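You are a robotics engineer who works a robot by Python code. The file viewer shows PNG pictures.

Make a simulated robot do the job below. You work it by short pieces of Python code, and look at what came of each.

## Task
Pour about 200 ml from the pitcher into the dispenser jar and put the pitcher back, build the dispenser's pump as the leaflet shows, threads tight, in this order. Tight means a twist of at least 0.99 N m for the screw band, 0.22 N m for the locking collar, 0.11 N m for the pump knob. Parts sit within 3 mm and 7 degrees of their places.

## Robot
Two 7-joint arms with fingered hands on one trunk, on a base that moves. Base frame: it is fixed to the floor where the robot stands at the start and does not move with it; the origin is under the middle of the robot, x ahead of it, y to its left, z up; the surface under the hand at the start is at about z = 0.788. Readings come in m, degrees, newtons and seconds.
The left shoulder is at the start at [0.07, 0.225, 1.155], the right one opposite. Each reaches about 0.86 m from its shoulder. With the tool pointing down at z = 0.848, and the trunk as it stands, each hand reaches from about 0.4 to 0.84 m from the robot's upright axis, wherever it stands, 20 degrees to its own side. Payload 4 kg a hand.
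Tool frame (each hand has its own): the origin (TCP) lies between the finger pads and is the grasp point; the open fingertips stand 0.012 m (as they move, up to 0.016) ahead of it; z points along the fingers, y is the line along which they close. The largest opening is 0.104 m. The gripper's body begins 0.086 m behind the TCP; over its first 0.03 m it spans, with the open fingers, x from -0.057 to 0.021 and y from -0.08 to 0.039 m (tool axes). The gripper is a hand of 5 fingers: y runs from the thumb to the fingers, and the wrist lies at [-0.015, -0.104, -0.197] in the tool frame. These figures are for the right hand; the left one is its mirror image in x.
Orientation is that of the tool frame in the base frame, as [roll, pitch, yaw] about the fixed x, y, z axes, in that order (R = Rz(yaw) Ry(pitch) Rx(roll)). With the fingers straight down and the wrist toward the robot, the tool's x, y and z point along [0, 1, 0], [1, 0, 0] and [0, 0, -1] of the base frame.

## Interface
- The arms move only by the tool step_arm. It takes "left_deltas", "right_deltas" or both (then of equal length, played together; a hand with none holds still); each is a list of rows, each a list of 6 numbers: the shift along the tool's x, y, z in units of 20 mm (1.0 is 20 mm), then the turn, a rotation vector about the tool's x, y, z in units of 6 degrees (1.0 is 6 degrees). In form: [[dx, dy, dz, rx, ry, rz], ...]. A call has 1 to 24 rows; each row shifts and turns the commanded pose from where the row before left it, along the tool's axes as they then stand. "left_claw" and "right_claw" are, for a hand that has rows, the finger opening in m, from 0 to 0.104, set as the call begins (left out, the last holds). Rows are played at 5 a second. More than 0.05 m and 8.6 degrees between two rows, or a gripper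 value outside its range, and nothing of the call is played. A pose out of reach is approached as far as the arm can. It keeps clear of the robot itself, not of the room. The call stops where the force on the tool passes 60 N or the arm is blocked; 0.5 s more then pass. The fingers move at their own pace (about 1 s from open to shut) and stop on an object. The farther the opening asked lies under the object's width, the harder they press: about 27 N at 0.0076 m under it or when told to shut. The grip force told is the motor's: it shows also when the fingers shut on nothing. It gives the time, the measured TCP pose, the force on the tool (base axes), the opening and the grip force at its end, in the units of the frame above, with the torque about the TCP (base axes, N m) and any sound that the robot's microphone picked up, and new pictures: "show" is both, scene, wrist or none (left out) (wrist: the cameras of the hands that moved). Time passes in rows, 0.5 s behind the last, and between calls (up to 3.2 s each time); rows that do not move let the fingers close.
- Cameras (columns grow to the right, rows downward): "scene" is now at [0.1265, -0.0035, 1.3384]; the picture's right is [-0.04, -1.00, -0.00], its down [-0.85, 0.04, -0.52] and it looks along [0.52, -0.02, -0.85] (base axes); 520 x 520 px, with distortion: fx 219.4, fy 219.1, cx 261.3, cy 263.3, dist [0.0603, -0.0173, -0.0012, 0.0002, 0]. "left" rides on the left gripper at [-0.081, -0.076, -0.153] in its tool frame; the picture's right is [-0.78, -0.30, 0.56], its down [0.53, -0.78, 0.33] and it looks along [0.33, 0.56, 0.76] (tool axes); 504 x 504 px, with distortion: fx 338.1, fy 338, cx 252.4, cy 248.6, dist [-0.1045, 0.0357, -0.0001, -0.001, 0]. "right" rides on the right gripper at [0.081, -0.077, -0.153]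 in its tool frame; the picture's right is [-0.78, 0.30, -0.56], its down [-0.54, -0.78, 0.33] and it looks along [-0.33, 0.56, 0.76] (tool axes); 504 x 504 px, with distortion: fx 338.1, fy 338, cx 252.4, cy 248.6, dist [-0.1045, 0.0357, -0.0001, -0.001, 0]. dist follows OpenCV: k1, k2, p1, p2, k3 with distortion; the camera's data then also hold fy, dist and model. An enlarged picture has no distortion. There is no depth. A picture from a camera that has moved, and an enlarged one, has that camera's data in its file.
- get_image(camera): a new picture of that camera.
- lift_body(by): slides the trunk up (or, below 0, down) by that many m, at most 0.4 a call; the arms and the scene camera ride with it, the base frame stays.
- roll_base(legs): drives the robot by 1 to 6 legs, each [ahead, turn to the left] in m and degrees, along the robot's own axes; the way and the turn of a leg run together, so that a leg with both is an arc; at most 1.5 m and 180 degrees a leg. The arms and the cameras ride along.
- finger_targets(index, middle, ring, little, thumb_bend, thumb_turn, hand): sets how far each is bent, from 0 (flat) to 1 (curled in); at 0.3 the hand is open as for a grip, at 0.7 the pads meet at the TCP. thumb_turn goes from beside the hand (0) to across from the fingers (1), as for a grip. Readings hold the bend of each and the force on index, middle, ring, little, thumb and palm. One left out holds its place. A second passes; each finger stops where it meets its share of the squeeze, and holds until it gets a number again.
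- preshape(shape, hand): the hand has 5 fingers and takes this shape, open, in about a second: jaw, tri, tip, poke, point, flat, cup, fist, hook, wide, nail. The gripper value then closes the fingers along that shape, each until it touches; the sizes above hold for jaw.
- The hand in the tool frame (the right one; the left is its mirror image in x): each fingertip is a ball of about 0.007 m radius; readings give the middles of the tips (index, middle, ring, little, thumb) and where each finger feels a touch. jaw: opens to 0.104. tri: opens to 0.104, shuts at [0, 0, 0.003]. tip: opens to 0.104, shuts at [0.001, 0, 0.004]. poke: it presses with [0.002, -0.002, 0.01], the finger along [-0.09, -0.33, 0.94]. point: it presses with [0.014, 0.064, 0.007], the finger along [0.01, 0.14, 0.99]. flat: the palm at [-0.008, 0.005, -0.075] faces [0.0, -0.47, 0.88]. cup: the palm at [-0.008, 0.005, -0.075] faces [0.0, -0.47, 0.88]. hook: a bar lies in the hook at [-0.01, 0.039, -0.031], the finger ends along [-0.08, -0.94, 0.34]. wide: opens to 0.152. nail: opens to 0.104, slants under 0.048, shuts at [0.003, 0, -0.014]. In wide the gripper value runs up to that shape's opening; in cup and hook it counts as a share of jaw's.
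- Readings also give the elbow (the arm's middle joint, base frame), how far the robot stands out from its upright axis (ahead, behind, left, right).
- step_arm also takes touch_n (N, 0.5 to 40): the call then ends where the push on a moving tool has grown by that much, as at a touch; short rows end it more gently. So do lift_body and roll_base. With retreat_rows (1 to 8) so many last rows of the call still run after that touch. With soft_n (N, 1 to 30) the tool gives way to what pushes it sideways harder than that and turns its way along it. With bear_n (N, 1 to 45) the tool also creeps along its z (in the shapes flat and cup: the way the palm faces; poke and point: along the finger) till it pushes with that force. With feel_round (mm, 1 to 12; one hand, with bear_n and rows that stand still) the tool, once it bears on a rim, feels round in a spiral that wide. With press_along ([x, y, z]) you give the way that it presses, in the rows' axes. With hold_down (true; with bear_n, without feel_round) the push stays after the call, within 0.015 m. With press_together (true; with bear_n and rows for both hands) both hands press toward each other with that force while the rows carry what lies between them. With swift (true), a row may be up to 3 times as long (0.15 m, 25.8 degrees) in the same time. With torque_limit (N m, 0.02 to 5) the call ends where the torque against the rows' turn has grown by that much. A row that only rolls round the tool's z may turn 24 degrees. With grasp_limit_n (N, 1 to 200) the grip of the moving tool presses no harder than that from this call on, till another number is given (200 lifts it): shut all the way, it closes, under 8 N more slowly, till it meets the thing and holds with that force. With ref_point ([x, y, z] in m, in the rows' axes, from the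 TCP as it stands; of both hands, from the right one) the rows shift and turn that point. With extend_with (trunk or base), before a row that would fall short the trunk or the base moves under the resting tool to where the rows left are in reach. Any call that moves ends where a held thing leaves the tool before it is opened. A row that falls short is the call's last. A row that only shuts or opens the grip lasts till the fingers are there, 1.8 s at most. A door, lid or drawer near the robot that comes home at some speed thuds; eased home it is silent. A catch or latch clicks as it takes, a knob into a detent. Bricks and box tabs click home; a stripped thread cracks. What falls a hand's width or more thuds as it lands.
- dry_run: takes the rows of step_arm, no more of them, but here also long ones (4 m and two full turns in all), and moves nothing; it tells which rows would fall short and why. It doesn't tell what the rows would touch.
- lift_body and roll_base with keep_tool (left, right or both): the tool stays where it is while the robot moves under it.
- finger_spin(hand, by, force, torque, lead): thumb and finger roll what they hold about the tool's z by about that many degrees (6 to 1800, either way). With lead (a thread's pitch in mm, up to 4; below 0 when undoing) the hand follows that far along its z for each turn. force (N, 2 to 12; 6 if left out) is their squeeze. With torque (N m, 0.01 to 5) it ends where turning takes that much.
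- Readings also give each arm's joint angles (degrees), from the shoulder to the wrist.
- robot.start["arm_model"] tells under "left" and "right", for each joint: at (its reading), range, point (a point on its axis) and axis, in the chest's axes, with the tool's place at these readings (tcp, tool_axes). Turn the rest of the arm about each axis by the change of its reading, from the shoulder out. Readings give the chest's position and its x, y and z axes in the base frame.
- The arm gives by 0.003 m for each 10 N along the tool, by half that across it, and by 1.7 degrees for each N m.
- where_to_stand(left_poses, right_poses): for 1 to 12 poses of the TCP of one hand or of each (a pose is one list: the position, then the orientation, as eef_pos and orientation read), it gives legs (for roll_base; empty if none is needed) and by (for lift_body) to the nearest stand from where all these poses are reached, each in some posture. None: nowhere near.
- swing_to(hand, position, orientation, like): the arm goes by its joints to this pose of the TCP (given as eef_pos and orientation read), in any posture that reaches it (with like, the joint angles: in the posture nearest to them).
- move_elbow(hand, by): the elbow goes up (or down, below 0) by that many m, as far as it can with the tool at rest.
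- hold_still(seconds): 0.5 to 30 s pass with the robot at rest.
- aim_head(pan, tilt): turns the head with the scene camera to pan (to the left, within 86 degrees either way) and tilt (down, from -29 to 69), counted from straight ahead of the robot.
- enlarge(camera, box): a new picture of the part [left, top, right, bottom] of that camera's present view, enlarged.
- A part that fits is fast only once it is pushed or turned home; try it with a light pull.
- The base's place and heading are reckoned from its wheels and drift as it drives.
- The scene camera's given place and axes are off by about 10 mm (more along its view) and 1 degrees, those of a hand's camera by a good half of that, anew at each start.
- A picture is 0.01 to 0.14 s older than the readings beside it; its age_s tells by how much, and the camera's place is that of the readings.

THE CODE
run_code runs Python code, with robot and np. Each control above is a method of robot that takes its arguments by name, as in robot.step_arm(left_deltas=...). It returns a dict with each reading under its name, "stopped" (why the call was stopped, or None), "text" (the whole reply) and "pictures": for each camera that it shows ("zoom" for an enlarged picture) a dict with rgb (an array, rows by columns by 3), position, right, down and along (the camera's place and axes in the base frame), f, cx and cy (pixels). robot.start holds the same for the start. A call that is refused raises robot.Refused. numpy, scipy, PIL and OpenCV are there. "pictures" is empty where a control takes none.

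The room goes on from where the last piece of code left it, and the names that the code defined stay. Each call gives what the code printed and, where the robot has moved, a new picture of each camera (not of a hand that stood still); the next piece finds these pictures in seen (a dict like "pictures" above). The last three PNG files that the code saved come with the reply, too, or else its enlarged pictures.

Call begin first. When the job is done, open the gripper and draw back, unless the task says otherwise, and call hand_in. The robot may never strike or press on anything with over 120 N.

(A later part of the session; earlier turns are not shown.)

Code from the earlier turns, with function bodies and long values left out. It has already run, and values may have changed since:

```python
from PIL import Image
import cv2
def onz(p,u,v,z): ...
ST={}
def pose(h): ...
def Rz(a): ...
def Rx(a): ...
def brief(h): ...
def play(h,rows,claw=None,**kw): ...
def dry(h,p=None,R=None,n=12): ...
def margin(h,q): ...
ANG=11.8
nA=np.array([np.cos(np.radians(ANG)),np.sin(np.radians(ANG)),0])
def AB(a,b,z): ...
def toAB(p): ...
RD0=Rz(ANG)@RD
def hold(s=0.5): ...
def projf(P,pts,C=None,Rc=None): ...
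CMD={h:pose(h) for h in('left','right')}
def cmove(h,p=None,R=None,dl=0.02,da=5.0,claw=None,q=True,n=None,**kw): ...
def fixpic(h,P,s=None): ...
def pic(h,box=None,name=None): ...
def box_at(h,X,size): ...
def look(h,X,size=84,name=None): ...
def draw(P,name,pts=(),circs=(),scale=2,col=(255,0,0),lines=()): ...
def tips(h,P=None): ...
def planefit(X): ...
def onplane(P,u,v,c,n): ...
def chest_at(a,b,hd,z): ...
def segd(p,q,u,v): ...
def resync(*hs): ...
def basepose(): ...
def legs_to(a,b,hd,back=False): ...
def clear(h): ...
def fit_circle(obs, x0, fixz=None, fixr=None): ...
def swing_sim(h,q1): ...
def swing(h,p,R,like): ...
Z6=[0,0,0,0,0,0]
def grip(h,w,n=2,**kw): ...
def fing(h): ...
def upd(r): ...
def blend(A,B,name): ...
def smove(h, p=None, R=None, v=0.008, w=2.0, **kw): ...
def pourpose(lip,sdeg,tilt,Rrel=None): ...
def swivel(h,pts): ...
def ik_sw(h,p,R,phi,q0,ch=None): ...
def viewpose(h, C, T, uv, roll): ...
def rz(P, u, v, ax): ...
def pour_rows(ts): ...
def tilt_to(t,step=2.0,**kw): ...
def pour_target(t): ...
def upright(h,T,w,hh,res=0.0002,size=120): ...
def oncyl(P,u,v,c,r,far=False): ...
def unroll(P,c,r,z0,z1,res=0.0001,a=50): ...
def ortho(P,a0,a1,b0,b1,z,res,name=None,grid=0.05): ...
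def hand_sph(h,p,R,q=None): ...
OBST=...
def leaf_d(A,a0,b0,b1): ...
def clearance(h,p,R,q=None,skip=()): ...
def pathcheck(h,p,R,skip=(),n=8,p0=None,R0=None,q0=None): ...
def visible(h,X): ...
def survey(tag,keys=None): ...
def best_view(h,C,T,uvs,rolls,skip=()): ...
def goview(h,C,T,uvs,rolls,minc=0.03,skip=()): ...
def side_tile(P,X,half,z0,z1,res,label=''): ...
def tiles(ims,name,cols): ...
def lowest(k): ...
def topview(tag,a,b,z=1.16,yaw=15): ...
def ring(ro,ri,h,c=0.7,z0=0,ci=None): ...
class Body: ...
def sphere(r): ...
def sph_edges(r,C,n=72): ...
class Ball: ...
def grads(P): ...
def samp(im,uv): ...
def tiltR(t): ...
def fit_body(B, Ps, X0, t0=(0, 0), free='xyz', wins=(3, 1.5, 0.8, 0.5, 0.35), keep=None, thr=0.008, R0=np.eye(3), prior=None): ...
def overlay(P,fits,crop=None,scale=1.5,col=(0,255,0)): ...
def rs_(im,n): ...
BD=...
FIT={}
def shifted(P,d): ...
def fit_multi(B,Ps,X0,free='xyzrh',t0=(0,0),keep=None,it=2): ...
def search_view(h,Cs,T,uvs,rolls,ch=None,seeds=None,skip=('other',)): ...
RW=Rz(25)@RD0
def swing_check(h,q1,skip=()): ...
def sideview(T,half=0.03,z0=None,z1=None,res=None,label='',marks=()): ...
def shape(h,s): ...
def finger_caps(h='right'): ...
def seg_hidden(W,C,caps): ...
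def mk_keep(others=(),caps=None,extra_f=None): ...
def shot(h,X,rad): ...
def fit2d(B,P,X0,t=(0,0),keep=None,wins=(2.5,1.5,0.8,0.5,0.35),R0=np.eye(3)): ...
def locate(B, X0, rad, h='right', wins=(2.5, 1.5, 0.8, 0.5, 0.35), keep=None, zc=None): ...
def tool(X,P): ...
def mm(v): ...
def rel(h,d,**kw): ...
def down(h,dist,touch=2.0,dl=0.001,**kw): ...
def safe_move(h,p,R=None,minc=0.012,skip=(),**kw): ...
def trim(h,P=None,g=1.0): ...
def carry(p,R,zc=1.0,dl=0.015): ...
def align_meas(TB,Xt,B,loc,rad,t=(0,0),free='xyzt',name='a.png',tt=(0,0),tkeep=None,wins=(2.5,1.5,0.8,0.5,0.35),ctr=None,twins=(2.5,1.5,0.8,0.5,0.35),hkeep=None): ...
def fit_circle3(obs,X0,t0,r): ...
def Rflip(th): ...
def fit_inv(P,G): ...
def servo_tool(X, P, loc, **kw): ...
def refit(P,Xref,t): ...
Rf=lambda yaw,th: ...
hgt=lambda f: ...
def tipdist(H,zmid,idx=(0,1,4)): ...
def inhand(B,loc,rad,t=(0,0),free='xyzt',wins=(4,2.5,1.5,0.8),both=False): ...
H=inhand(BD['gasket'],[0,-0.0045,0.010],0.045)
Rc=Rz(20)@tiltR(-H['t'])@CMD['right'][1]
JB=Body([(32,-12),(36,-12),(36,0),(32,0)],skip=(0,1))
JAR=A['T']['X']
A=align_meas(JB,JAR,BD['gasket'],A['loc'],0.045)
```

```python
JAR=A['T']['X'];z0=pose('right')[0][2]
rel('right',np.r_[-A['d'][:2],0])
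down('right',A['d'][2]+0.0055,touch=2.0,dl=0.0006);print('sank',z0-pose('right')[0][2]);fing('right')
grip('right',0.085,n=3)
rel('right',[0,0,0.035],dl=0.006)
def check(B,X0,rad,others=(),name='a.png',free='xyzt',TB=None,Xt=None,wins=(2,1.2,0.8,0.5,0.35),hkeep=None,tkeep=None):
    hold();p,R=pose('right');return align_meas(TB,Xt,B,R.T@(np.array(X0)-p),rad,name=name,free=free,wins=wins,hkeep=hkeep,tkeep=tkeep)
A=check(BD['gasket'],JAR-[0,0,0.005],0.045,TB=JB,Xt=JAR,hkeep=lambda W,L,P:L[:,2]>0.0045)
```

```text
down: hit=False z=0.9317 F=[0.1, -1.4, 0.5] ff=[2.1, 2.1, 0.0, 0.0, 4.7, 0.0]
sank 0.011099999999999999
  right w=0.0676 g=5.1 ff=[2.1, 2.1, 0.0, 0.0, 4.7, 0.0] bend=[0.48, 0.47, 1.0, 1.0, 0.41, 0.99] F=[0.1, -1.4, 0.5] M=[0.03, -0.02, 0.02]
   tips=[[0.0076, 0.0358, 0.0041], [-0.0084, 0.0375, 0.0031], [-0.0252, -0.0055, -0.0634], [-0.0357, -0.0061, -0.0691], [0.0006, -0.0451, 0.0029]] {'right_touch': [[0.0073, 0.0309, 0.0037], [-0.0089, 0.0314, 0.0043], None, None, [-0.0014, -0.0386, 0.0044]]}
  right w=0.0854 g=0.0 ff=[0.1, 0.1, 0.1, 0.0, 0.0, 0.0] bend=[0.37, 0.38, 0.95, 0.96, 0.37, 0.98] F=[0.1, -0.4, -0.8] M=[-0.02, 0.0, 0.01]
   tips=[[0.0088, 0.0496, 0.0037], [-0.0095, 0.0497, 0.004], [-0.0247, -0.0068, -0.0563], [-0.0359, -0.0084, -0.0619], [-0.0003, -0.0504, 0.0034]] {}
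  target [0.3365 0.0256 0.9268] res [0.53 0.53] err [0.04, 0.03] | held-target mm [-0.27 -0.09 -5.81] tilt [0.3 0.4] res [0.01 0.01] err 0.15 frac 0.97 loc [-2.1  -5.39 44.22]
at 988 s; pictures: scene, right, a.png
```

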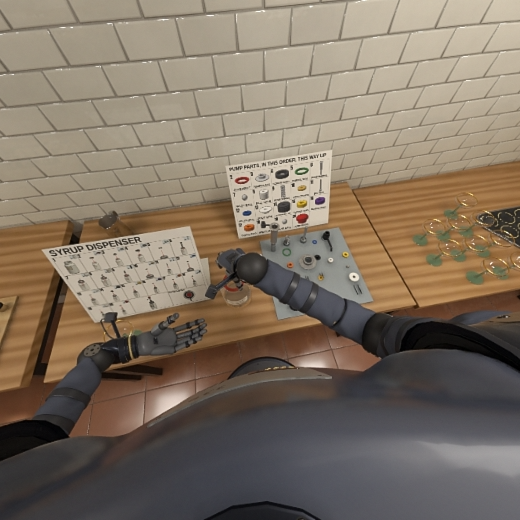

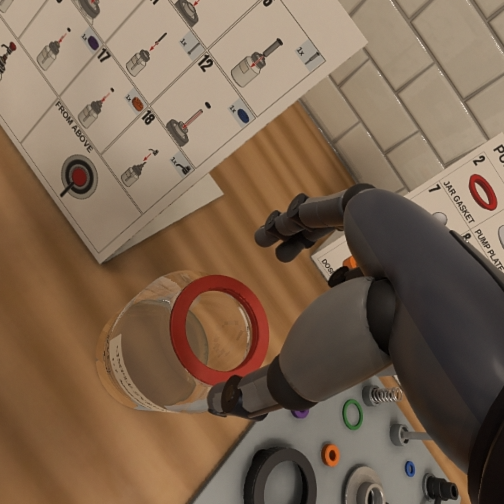

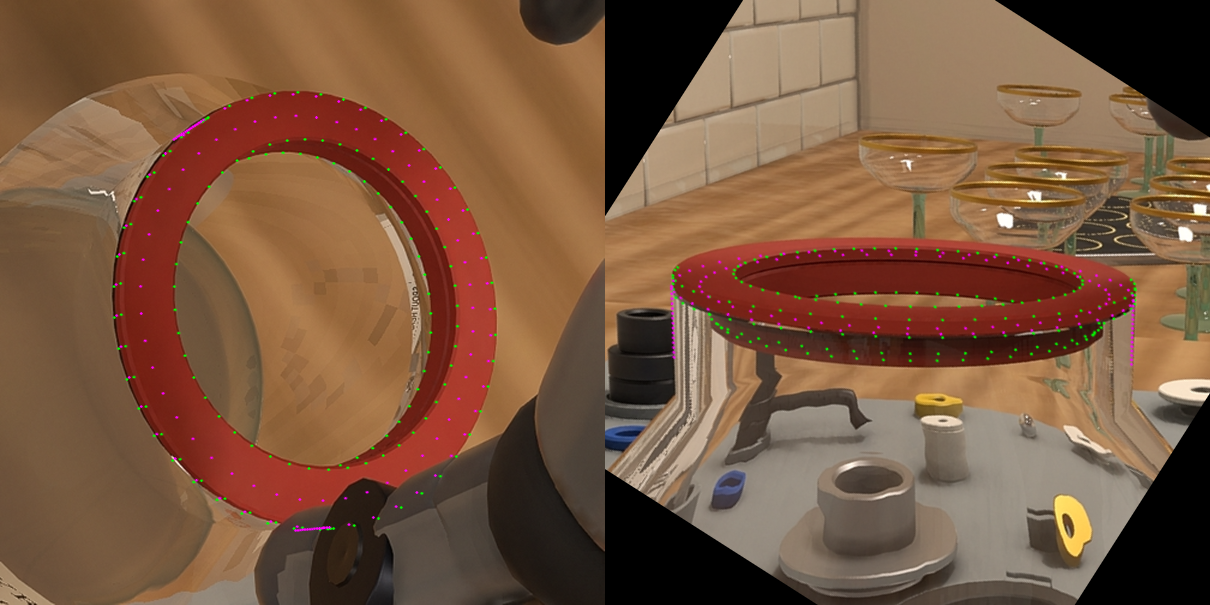

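```python
JAR=np.array([0.3365,0.0255,0.9270]);OBST['jar']=(*toAB(JAR)[:2],0.052,0.93)
def hover(B,X0,rad,R,sh,w,zh,zc=1.0,wins=(4,2.5,1.5,0.8,0.5,0.35),keep=None,off=(0,0,0),skip=(),zcen=None):
    p0=CMD['right'][0]
    if p0[2]<zc-0.005: safe_move('right',np.r_[p0[:2],zc],minc=-1)
    if ST['right_shape']!=sh: shape('right',sh)
    play('right',[Z6],claw=w)
    o=R@np.array(off,float)
    safe_move('right',np.r_[X0[:2]-o[:2],zc],R,skip=skip);safe_move('right',np.r_[X0[:2]-o[:2],zh],R,minc=-1,dl=0.015);hold()
    F=locate(B,X0,rad,wins=wins,keep=keep,zc=zcen);trim('right',F['P'],0.6)
    print('  located',toAB(F['X']),'shift',mm(F['X']-X0),'err %.2f frac %.2f'%(F['err'],F['frac']),'q',ST['right_joint angles'])
    return F
BD['plate']=Body([(13.8,7),(22,7),(22,0),(25,0),(26,1),(26,4),(35.3,4),(36,4.7),(36,6.3),(35.3,7),(19,7),(19,20),(18,21),(15,21),(13.8,19.8)],skip=(0,1,2,5))
Xp=np.r_[FIT['plate']['X'][:2],0.7895]
F=hover(BD['plate'],Xp,0.045,RW,'tri',0.056,0.84,skip=('plate',))
Image.fromarray(overlay(F['P'],[F])).save('a.png')
```

```text
located [ 0.4191 -0.3528  0.7895] shift [0.01 0.03 0.  ] err 0.19 frac 0.86 q [14.5, 36.9, -34.8, 73.3, 50.7, -33.4, -14.4]
at 1002 s; pictures: scene, right, a.png
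```

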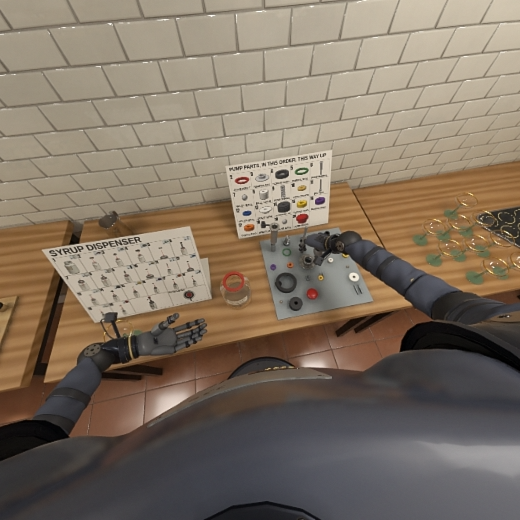

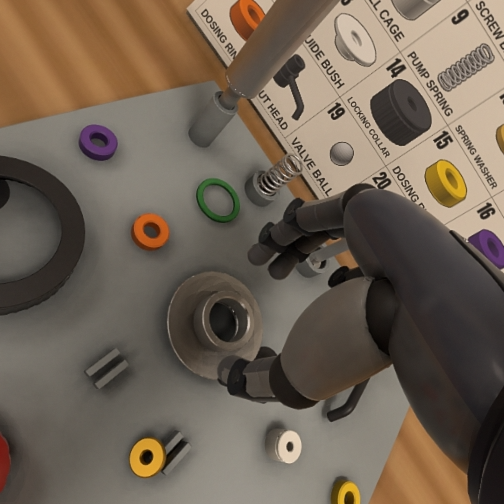

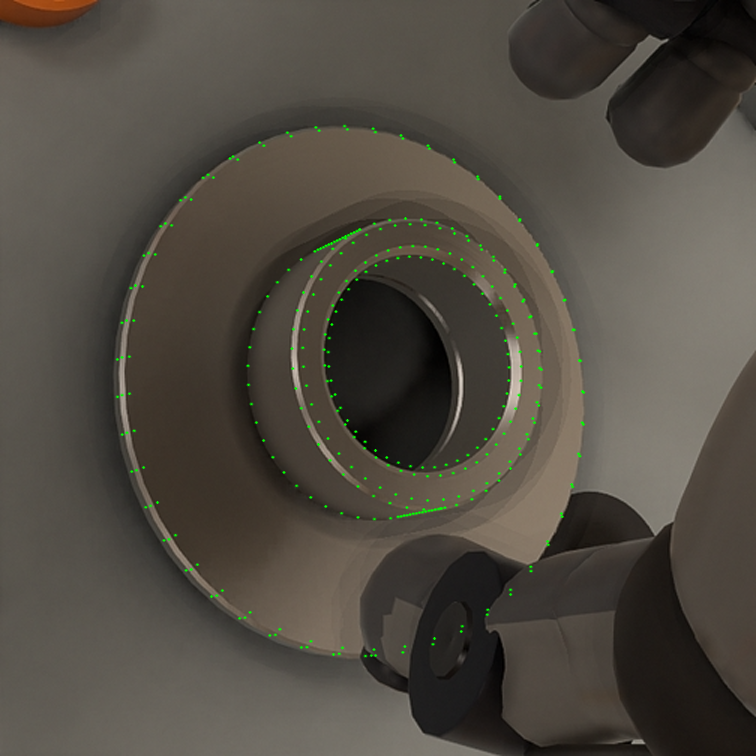

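```python
RWt=RW@Rx(-1.2)
cmove('right',np.r_[F['X'][:2],0.815],RWt,dl=0.006,touch_n=3);down('right',0.005,touch=2,dl=0.001)
grip('right',0.0,n=4,grasp_limit_n=12)
rel('right',[0,0,0.012],dl=0.003);hold(3);print(ST['right_mean force'])
H=inhand(BD['plate'],[0,-0.001,0.0205],0.045)
Rc=tiltR(-H['t'])@CMD['right'][1]
carry(JAR+[0,0,0.003+0.008]-Rc@H['loc'],Rc,zc=0.99);fing('right')
GB=Body([(27,-5),(31,-5),(32,-12),(36,-12),(36,0),(36,3),(27,3)],skip=(1,2,3))
A=align_meas(GB,JAR,BD['plate'],H['loc'],0.047)
```

```text
down: hit=False z=0.8096 F=[0.4, -0.4, 0.1] ff=[0.0, 0.1, 0.0, 0.0, 0.0, 0.0]
  right w=0.0286 g=12.6 ff=[6.4, 5.5, 0.0, 0.1, 12.2, 0.0] bend=[0.6, 0.6, 1.0, 1.0, 0.57, 1.0] F=[0.4, -0.6, -0.6] M=[0.03, 0.0, 0.02]
   tips=[[0.0087, 0.0188, 0.004], [-0.0088, 0.0213, 0.0038], [-0.0248, -0.0063, -0.0621], [-0.036, -0.0061, -0.0681], [0.0012, -0.0249, 0.0035]] {'right_touch': [[0.0079, 0.0149, 0.0044], [-0.0089, 0.0155, 0.004], None, None, [0.0002, -0.02, 0.0031]]}
[-0.05, 0.16, -1.64]
  in hand [ 0.12 -2.41 18.53] tilt [-0.7  0.8] err 0.123 frac 0.88
  right w=0.0272 g=11.9 ff=[7.1, 5.4, 0.0, 0.0, 11.7, 0.0] bend=[0.6, 0.6, 1.0, 1.0, 0.57, 1.0] F=[-0.5, 0.0, -1.3] M=[0.02, 0.0, 0.01]
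   tips=[[0.0093, 0.0183, 0.0042], [-0.0087, 0.0203, 0.0043], [-0.0247, -0.0053, -0.0659], [-0.0362, -0.0048, -0.0714], [0.0015, -0.0254, 0.0028]] {'right_touch': [[0.0068, 0.0142, 0.0047], [-0.0085, 0.0156, 0.0039], None, None, [0.0, -0.0205, 0.0024]]}
  target [0.3364 0.0255 0.9266] res [0.58 0.58] err [0.09, 0.19] | held-target mm [ 1.77 -0.61  8.57] tilt [-0.1 -1.4] res [0.03 0.03] err 0.17 frac 0.88 loc [-0.58 -2.34 19.93]
at 1029 s; pictures: scene, right, a.png
```

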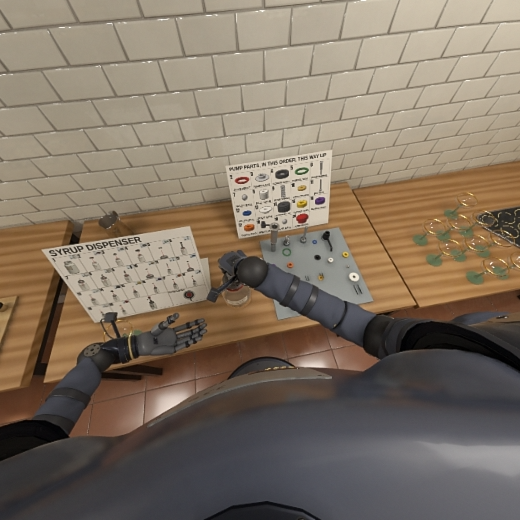

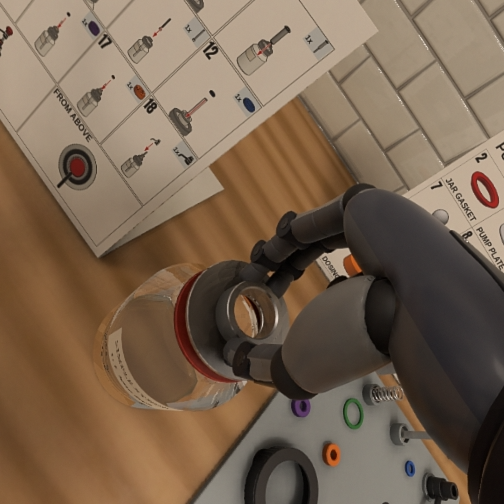

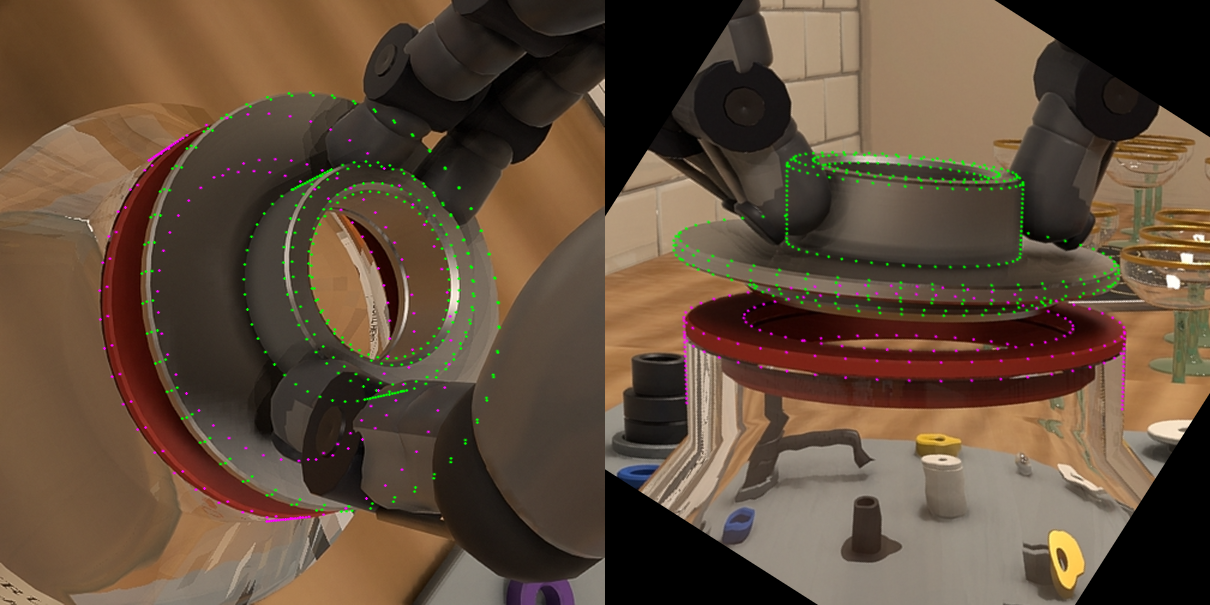

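```python
def correct(A,dz=None,tilt=True,goal=(0,0),tt=(0,0)):
    p,R=CMD['right'];o=p+R@A['loc'];dR=tiltR(tt)@tiltR(A['t']).T if tilt else np.eye(3)
    d=np.r_[np.array(goal)-A['d'][:2],0 if dz is None else dz-A['d'][2]]
    return cmove('right',o+d+dR@(p-o),dR@R,dl=0.003,da=2)
correct(A,0.006)
A=align_meas(GB,JAR,BD['plate'],A['loc'],0.047,name=None)
correct(A);z0=pose('right')[0][2]
down('right',A['d'][2]+0.002,touch=2.0,dl=0.0006);print('sank',z0-pose('right')[0][2],'expected',A['d'][2]+0.001)
A2=align_meas(GB,JAR,BD['plate'],A['loc'],0.047)
```

```text
target [0.3369 0.0248 0.9268] res [0.42 0.42] err [0.08, 0.16] | held-target mm [-0.61  0.2   5.2 ] tilt [-0.1  0.1] res [0.02 0.02] err 0.18 frac 0.87 loc [-0.47 -2.3  19.95]
   ['stopped in row 13 (right hand): the force on the tool changed by as much as was asked; the commanded pose now ']
  down: hit=True z=0.9463 F=[0.8, -0.2, -1.6] ff=[6.5, 5.3, 0.0, 0.0, 11.8, 0.0]
sank 0.0047999999999999154 expected 0.006204412689912785
  target [0.3365 0.0254 0.9268] res [0.57 0.57] err [0.14, 0.12] | held-target mm [ 0.27  0.09 -0.7 ] tilt [-0.1  0.1] res [0.34 0.34] err 0.16 frac 0.83 loc [-0.62 -2.45 19.48]
at 1041 s; pictures: scene, right, a.png
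```

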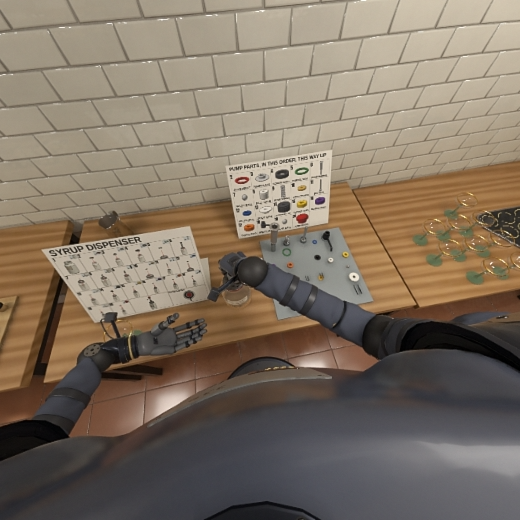

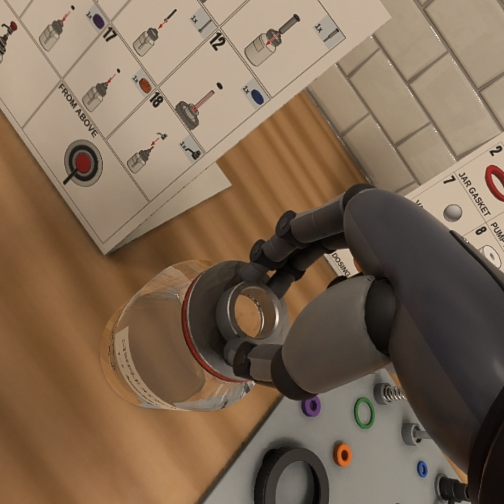

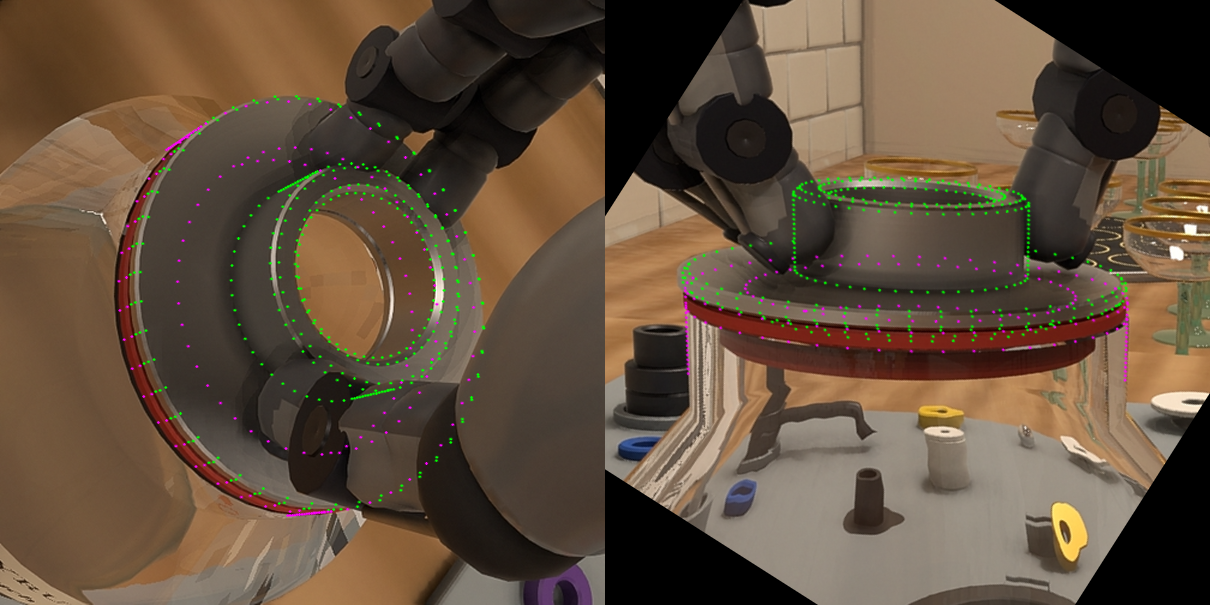

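```python
grip('right',0.056,n=3)
rel('right',[0,0,0.04],dl=0.008)
BD['band']=Body([(36.5,0),(40.5,0),(41,0.7),(41,18),(40,19),(29.7,19),(29,18.3),(29,16),(36.5,16)],skip=(1,))
Xb=np.r_[FIT['band']['X'][:2],0.7897]
F=hover(BD['band'],Xb,0.05,Rz(40)@RD0@Rx(-1.2),'tri',0.098,0.84,skip=('band',))
Image.fromarray(overlay(F['P'],[F])).save('a.png')
```

```text
right w=0.0571 g=0.0 ff=[0.0, 0.0, 0.0, 0.0, 0.0, 0.1] bend=[0.48, 0.49, 0.95, 0.96, 0.47, 1.0] F=[0.2, 0.0, -0.4] M=[0.02, 0.03, -0.02]
   tips=[[0.0083, 0.0353, 0.0042], [-0.009, 0.0341, 0.0039], [-0.0241, -0.0068, -0.0559], [-0.0359, -0.0076, -0.0616], [0.0003, -0.0369, 0.0026]] {}
  located [ 0.3445 -0.2386  0.7897] shift [-0.06 -0.1   0.  ] err 0.15 frac 0.90 q [8.6, 36.1, -42.6, 88.3, 40.5, -34.3, -10.4]
at 1057 s; pictures: scene, right, a.png
```

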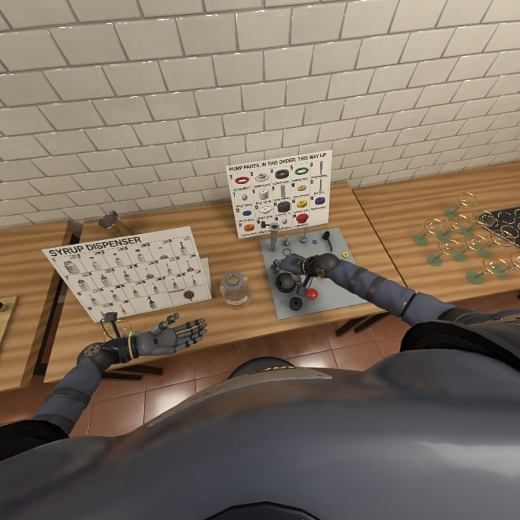

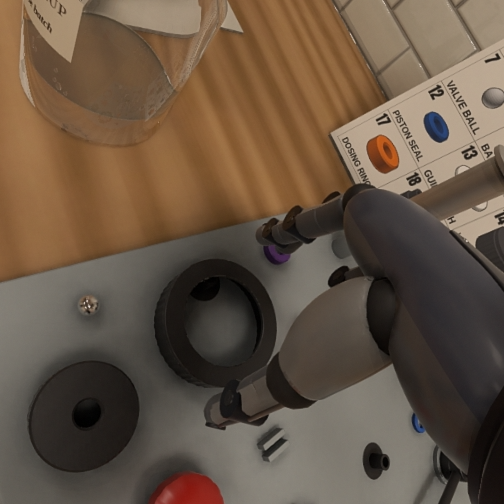

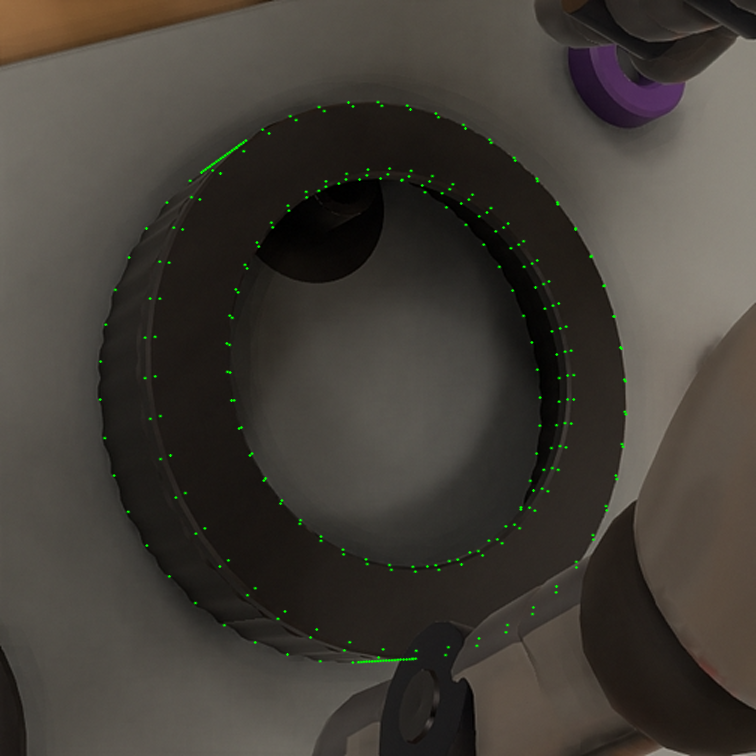

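```python
Rb=Rz(40)@RD0@Rx(-1.2)
cmove('right',np.r_[F['X'][:2]+(Rb@np.array([0,0.0015,0]))[:2],0.812],Rb,dl=0.006,touch_n=3);down('right',0.0085,touch=2,dl=0.001)
grip('right',0.0,n=4,grasp_limit_n=12)
rel('right',[0,0,0.025],dl=0.003,touch_n=4);hold(3);print(ST['right_mean force'])
H=inhand(BD['band'],[0,-0.0015,0.0138],0.05)
Rc=Rz(15)@CMD['right'][1]
carry(JAR+[0,0,0.012]-Rc@H['loc'],Rc,zc=1.0);fing('right')
PB=Body([(13.8,3),(27,3),(27,-5),(32,-12),(36,-12),(36,0),(36,3),(36,5.3),(35.3,6),(19,6),(19,19),(18,20),(15,20),(13.8,18.8)],skip=(0,1,2,3,4))
A=align_meas(PB,JAR,BD['band'],H['loc'],0.052)
```

```text
down: hit=False z=0.8051 F=[0.7, -0.3, -0.1] ff=[0.0, 0.1, 0.0, 0.0, 0.0, 0.1]
  right w=0.0868 g=12.0 ff=[0.0, 6.2, 0.1, 0.0, 6.5, 0.0] bend=[0.36, 0.42, 0.97, 0.98, 0.36, 0.98] F=[0.4, 0.7, -0.1] M=[-0.04, 0.0, 0.0]
   tips=[[0.0085, 0.0498, 0.0051], [-0.0088, 0.0425, 0.0028], [-0.0251, -0.0067, -0.058], [-0.0359, -0.008, -0.065], [0.0002, -0.0468, 0.0043]] {'right_touch': [None, [-0.0081, 0.0376, 0.0046], None, None, [0.0, -0.0419, -0.0003]]}
[0.08, -0.03, -0.32]
  in hand [ 1.2  -1.87 15.55] tilt [0.5 0.3] err 0.150 frac 0.75
  right w=0.0819 g=12.4 ff=[0.4, 8.1, 0.0, 0.1, 8.3, 0.0] bend=[0.39, 0.43, 1.0, 1.0, 0.39, 0.99] F=[-0.3, 0.2, -0.6] M=[-0.01, 0.0, 0.02]
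   tips=[[0.008, 0.0445, 0.0061], [-0.0087, 0.0424, 0.0051], [-0.0247, -0.0038, -0.0653], [-0.0374, -0.0048, -0.071], [0.0004, -0.0476, 0.0031]] {'right_touch': [[0.0067, 0.0386, 0.0006], [-0.0092, 0.0374, 0.0041], None, None, [-0.0002, -0.0431, 0.002]]}
  target [0.3367 0.0258 0.927 ] res [0.22 0.22] err [0.15, 0.14] | held-target mm [ 1.24  0.42 13.01] tilt [ 0.8 -0.1] res [0.3 0.3] err 0.18 frac 0.64 loc [ 1.05 -2.19 15.98]
at 1083 s; pictures: scene, right, a.png
```

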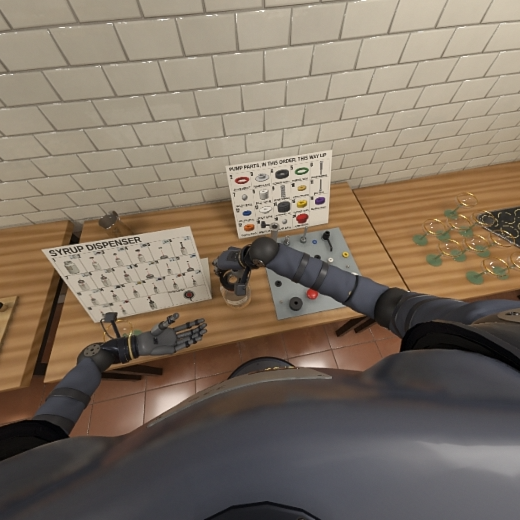

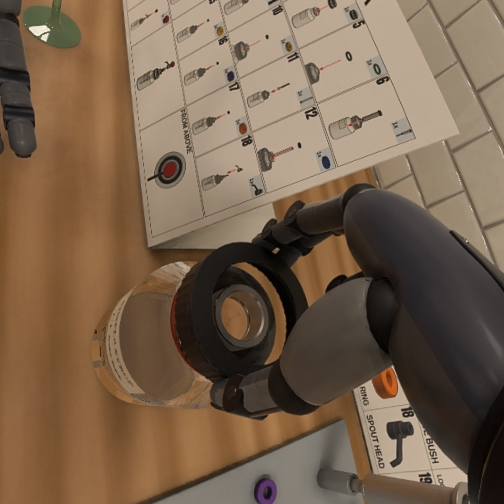

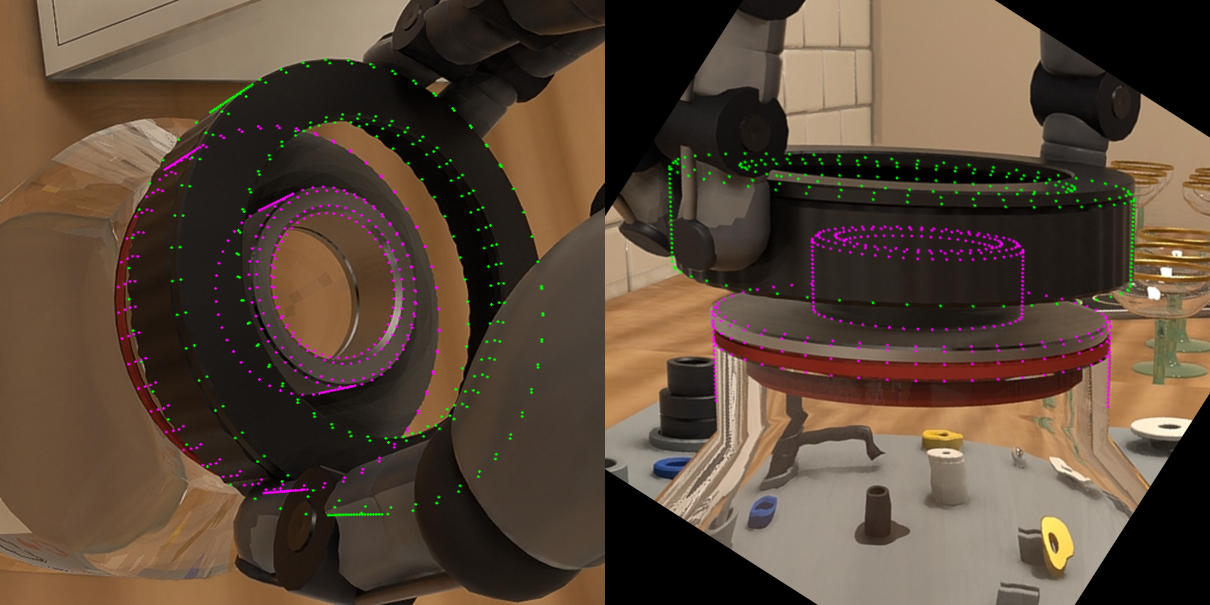

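```python
correct(A,0.009)
A=align_meas(PB,JAR,BD['band'],A['loc'],0.052,name=None)
correct(A)
down('right',A['d'][2]+0.011,touch=2.0,dl=0.0006);fing('right')
A2=align_meas(PB,JAR,BD['band'],A['loc'],0.052)
```

```text
target [0.3368 0.025  0.9268] res [0.5 0.5] err [0.18, 0.13] | held-target mm [0.28 0.11 8.83] tilt [0.3 0. ] res [0.31 0.31] err 0.19 frac 0.66 loc [ 1.19 -2.53 15.6 ]
   ['stopped in row 21 (right hand): the force on the tool changed by as much as was asked; the commanded pose now ']
  down: hit=True z=0.9400 F=[0.3, 0.5, -1.7] ff=[0.7, 9.3, 0.0, 0.1, 9.7, 0.0]
  right w=0.0807 g=12.6 ff=[0.7, 9.3, 0.0, 0.1, 9.7, 0.0] bend=[0.4, 0.44, 1.0, 1.0, 0.39, 0.98] F=[0.3, 0.5, -1.7] M=[0.24, -0.13, 0.0]
   tips=[[0.0075, 0.0437, 0.0051], [-0.0091, 0.041, 0.0041], [-0.0247, -0.0038, -0.0653], [-0.0374, -0.0048, -0.071], [0.0008, -0.0479, 0.0039]] {'right_touch': [[0.0074, 0.0378, 0.0041], [-0.0073, 0.0366, 0.0037], None, None, [0.0014, -0.0431, 0.0004]]}
  target [0.337  0.0251 0.9267] res [0.47 0.47] err [0.13, 0.17] | held-target mm [-0.13  0.32 -3.24] tilt [-1.  -0.5] res [0.44 0.44] err 0.19 frac 0.64 loc [ 1.57 -2.73 15.14]
at 1096 s; pictures: scene, right, a.png
```

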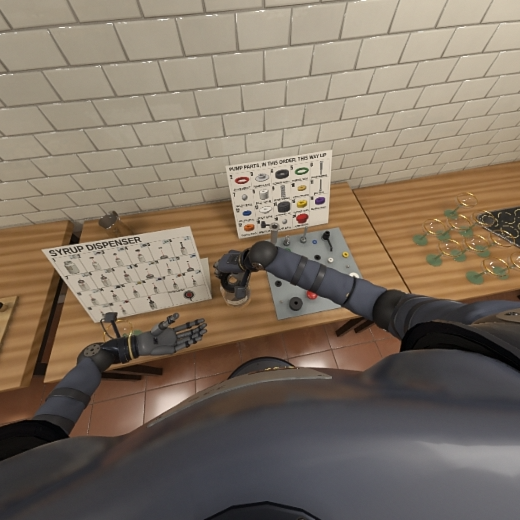

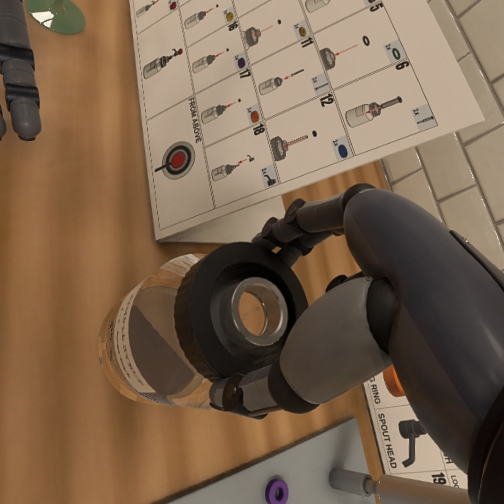

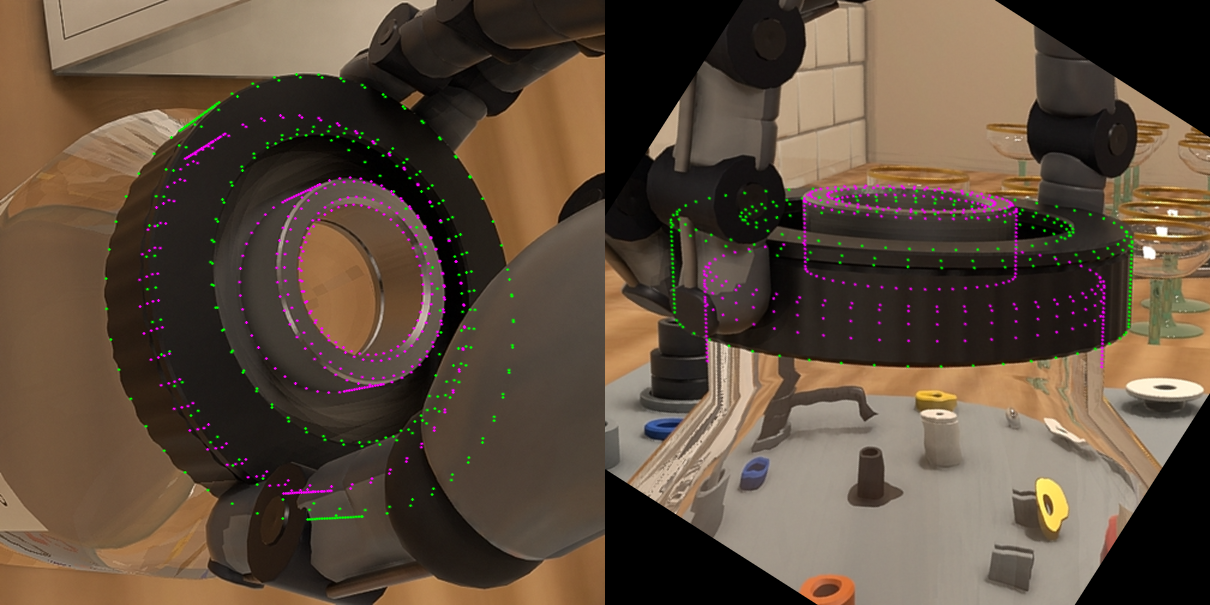

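```python
Pq=fixpic('right',seen['right']);print('leaflet corner',toAB(onz(Pq,160,241,0.789)),'jar',toAB(JAR))
grip('right',0.102,n=3);resync('right')
shape('left','wide');play('left',[Z6]*3,claw=0.13);fing('left')
def Rhold(az,pitch):
    z=Rz(ANG+az)@np.array([np.cos(np.radians(pitch)),0,-np.sin(np.radians(pitch))]);y=Rz(ANG+az)@np.array([0,1.,0]);return np.array([np.cross(y,z),y,z]).T
pH=np.r_[JAR[:2],0.856]
for az,pt in[(-10,20),(-10,35),(-55,20),(-55,35)]:
    R=Rhold(az,pt)
    for phi in(50,80):
      o=[]
      for sd in[[40,40,-60,60,-110,70,-100],[40,40,-60,60,60,-70,60],[40,40,-60,60,90,70,30],[40,40,-60,60,-90,-70,100]]:
        q,e=ik_sw('left',pH,R,phi,sd);q=(q+180)%360-180
        if e<1e-3 and margin('left',q)>0 and q.round().tolist() not in o: o.append(q.round().tolist())
      print(az,pt,phi,o)
```

```text
leaflet corner [0.3493 0.0541 0.789 ] jar [ 0.3346 -0.0439  0.927 ]
  right w=0.1014 g=0.1 ff=[0.1, 0.0, 0.1, 0.0, 0.0, 0.0] bend=[0.31, 0.31, 0.95, 0.96, 0.3, 0.97] F=[0.0, -0.8, 0.0] M=[0.0, 0.0, 0.02]
   tips=[[0.0093, 0.0577, 0.0032], [-0.008, 0.058, 0.0039], [-0.0252, -0.0066, -0.0555], [-0.0354, -0.0088, -0.0626], [0.0, -0.0588, 0.0021]] {}
  left w=0.1307 g=0.1 ff=[0.0, 0.0, 0.1, 0.0, 0.0, 0.0] bend=[0.23, 0.23, 0.21, 0.13, 0.0, 1.0] F=[0.5, -0.1, -0.3] M=[-0.03, 0.0, 0.0]
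   tips=[[-0.0059, 0.0709, -0.0057], [0.0112, 0.0737, -0.0034], [0.0269, 0.0736, -0.0077], [0.0433, 0.0685, -0.0289], [0.0, -0.0716, -0.006]] {}
-10 20 50 [[24.0, -4.0, -104.0, 50.0, 148.0, 98.0, 31.0], [24.0, -4.0, -104.0, 50.0, -32.0, -98.0, -149.0]]
-10 20 80 [[35.0, -9.0, -130.0, 50.0, -3.0, -101.0, -137.0]]
-10 35 50 [[27.0, 1.0, -100.0, 63.0, 158.0, 98.0, 15.0], [27.0, 1.0, -100.0, 63.0, -22.0, -98.0, -165.0]]
-10 35 80 [[41.0, -5.0, -125.0, 63.0, 6.0, -101.0, -149.0]]
-55 20 50 [[13.0, 22.0, -80.0, 71.0, -80.0, -49.0, -157.0], [13.0, 22.0, -80.0, 71.0, 100.0, 49.0, 23.0]]
-55 20 80 [[31.0, 21.0, -111.0, 71.0, -60.0, -66.0, -150.0], [31.0, 21.0, -111.0, 71.0, 120.0, 66.0, 30.0]]
-55 35 50 [[16.0, 25.0, -81.0, 82.0, 126.0, 51.0, -7.0]]
-55 35 80 [[37.0, 23.0, -113.0, 82.0, 140.0, 66.0, 9.0], [37.0, 23.0, -113.0, 82.0, -40.0, -66.0, -171.0]]
at 1102 s; pictures: scene, right, left
```

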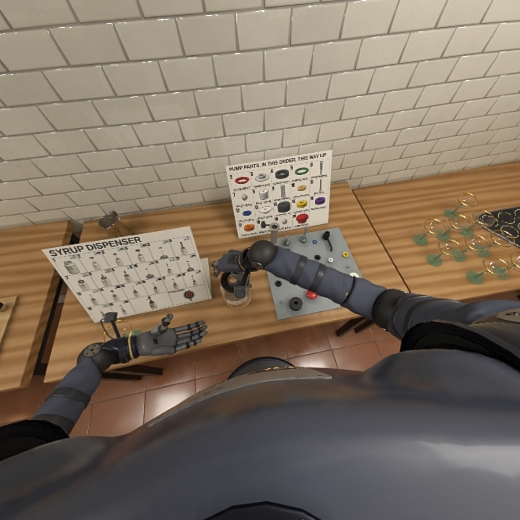

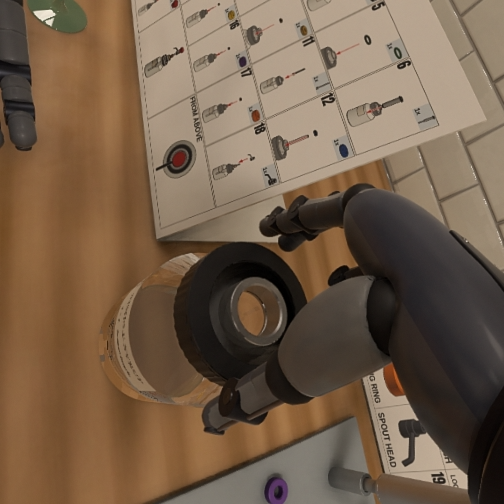

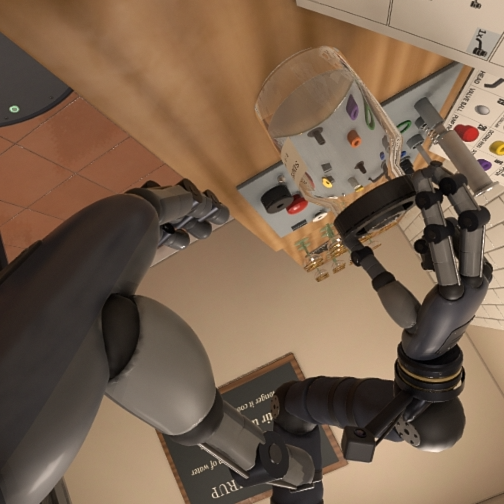

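```python
RH=Rhold(-28,20);dH=Rz(ANG-28)@np.array([1.,0,0])
pPre=pH-dH*0.10+[0,0,0.02]
qH,e=ik_sw('left',pH,RH,55,[20,10,-90,60,130,80,25]);print(qH.round(),e,clearance('left',pH,RH,qH,skip=('jar',)))
qPre,e=ik_sw('left',pPre,RH,55,qH);print(qPre.round(),e,clearance('left',pPre,RH,qPre,skip=()))
print(swing_check('left',qPre));swing_sim('left',qPre)
pUp=AB(0.2,0.05,0.98);qUp,e=ik_sw('left',pUp,Rhold(-55,20),60,qPre);print(qUp.round(),e,swing_check('left',qUp));swing_sim('left',qUp)
print(pathcheck('left',pPre,RH,p0=pUp,R0=Rhold(-55,20),q0=qUp))
```

```text
[  25.    8. -105.   63.  136.   87.   26.] 2.3948819037716303e-16 (np.float64(0.016), 'table')
[  28.   15. -122.   80.  142.  105.   32.] 4.541812309050194e-16 (np.float64(0.036), 'table')
(np.float64(-0.027), 'other')
   tcp [ 0.22 -0.05  0.88] [0.29 0.09 1.12]
   cam [ 0.1  -0.07  0.93] [0.27 0.27 1.04]
   wrist [ 0.03 -0.01  0.93] [0.17 0.31 1.01]
   elbow [-0.1   0.23  1.11] [0.11 0.35 1.15]
[ -5.  51. -76. 114.  98.  59.  10.] 2.608450995275614e-16 (np.float64(0.017), 'other')
   tcp [0.2  0.04 0.97] [0.26 0.09 1.11]
   cam [0.06 0.06 0.95] [0.27 0.27 1.11]
   wrist [0.01 0.15 1.01] [0.17 0.31 1.03]
   elbow [-0.1   0.35  1.15] [-0.05  0.41  1.19]
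((np.float64(0.036), 'table'), np.float64(0.0), array([ -6.,  18., -69.,  80., 100.,  75.,  14.]))
at 1102 s; pictures: none, as the robot has not moved
```

```python
rel('right',[0,0,0.05],dl=0.008);safe_move('right',AB(0.36,-0.16,1.05),minc=0.0)
pUp=AB(0.18,0.06,0.98)
print(pathcheck('left',pUp,Rhold(-55,20)))
safe_move('left',pUp,Rhold(-55,20),minc=0.02);brief('left')
print(pathcheck('left',pPre,RH))
safe_move('left',pPre,RH,minc=0.02);brief('left')
```

```text
((np.float64(0.094), 'jar'), np.float64(0.0), array([ -48.,   23.,  -18.,  114., -133.,  -16., -144.]))
left: t=1112.1 p=[0.1634 0.0952 0.9791] o=[178.7, 69.8, 135.7] F=[-0.5, 0.8, 0.1] M=[-0.01, 0.01, -0.02] w=0.1303 g=0.1 ff=[0.0, 0.1, 0.0, 0.1, 0.1, 0.1] q=[-47.6, 23.7, -19.3, 113.7, -130.8, -17.8, -146.1] el=[-0.296, 0.2307, 1.1969]
((np.float64(0.036), 'table'), np.float64(0.0), array([ -29.,   -3.,  -26.,   80., -122.,  -42., -159.]))
left: t=1114.0 p=[0.2402 0.0543 0.8759] o=[179.2, 70.2, 163.2] F=[0.7, -0.2, -0.1] M=[0.02, 0.02, 0.01] w=0.1303 g=0.0 ff=[0.1, 0.1, 0.0, 0.0, 0.0, 0.0] q=[-29.8, -4.6, -23.5, 79.7, -126.6, -41.1, -156.2] el=[-0.204, 0.0885, 1.118]
at 1114 s; pictures: scene, right, left
```

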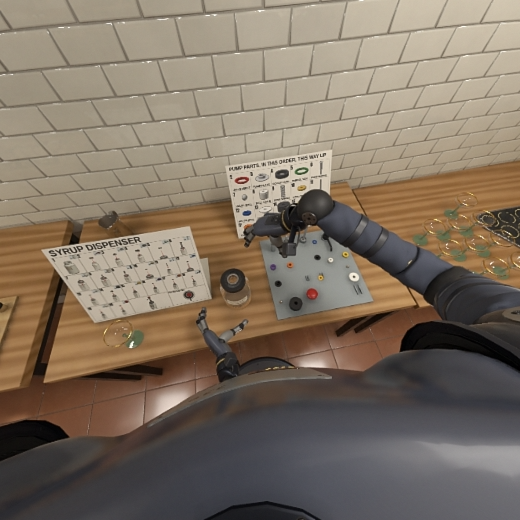

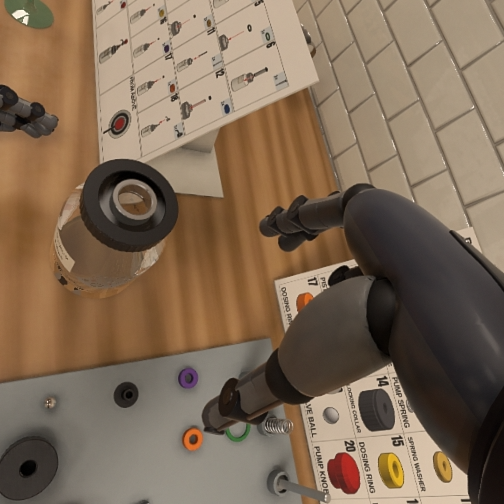

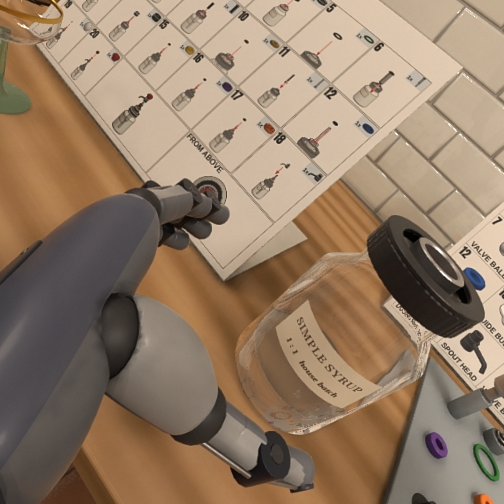

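```python
hold();P=look('left',np.r_[JAR[:2],0.85],200);
def label_img(P,name=None,a=80):
    c=JAR;r=0.0521;an=np.radians(ANG+180)+np.radians(np.arange(-a,a,0.16));zs=np.arange(0.89,0.82,-0.00015);A_,Z=np.meshgrid(an,zs)
    uv=projf(P,np.c_[c[0]+r*np.cos(A_).ravel(),c[1]+r*np.sin(A_).ravel(),Z.ravel()]).reshape(len(zs),len(an),2).astype(np.float32)
    im=cv2.remap(np.asarray(P['rgb']).astype(np.uint8),uv[...,0],uv[...,1],cv2.INTER_CUBIC)
    for d in range(-a,a,5):
        x=int((d+a)/0.16);cv2.line(im,(x,0),(x,25 if d%10==0 else 12),(255,0,0),1)
        if d%10==0: cv2.putText(im,str(d),(x-10,40),0,0.4,(255,0,0),1)
    if name: Image.fromarray(im).save(name)
    return im
label_img(P,'a.png')
d=dry('left',pH,RH,n=8)
```

```text
every row is in reach
left fingertips at the last pose, as now bent (base frame): [[0.354, 0.095, 0.863], [0.351, 0.097, 0.846], [0.342, 0.1, 0.832], [0.317, 0.103, 0.824], [0.312, -0.042, 0.857]]
at 1114 s; pictures: scene, a.png
```

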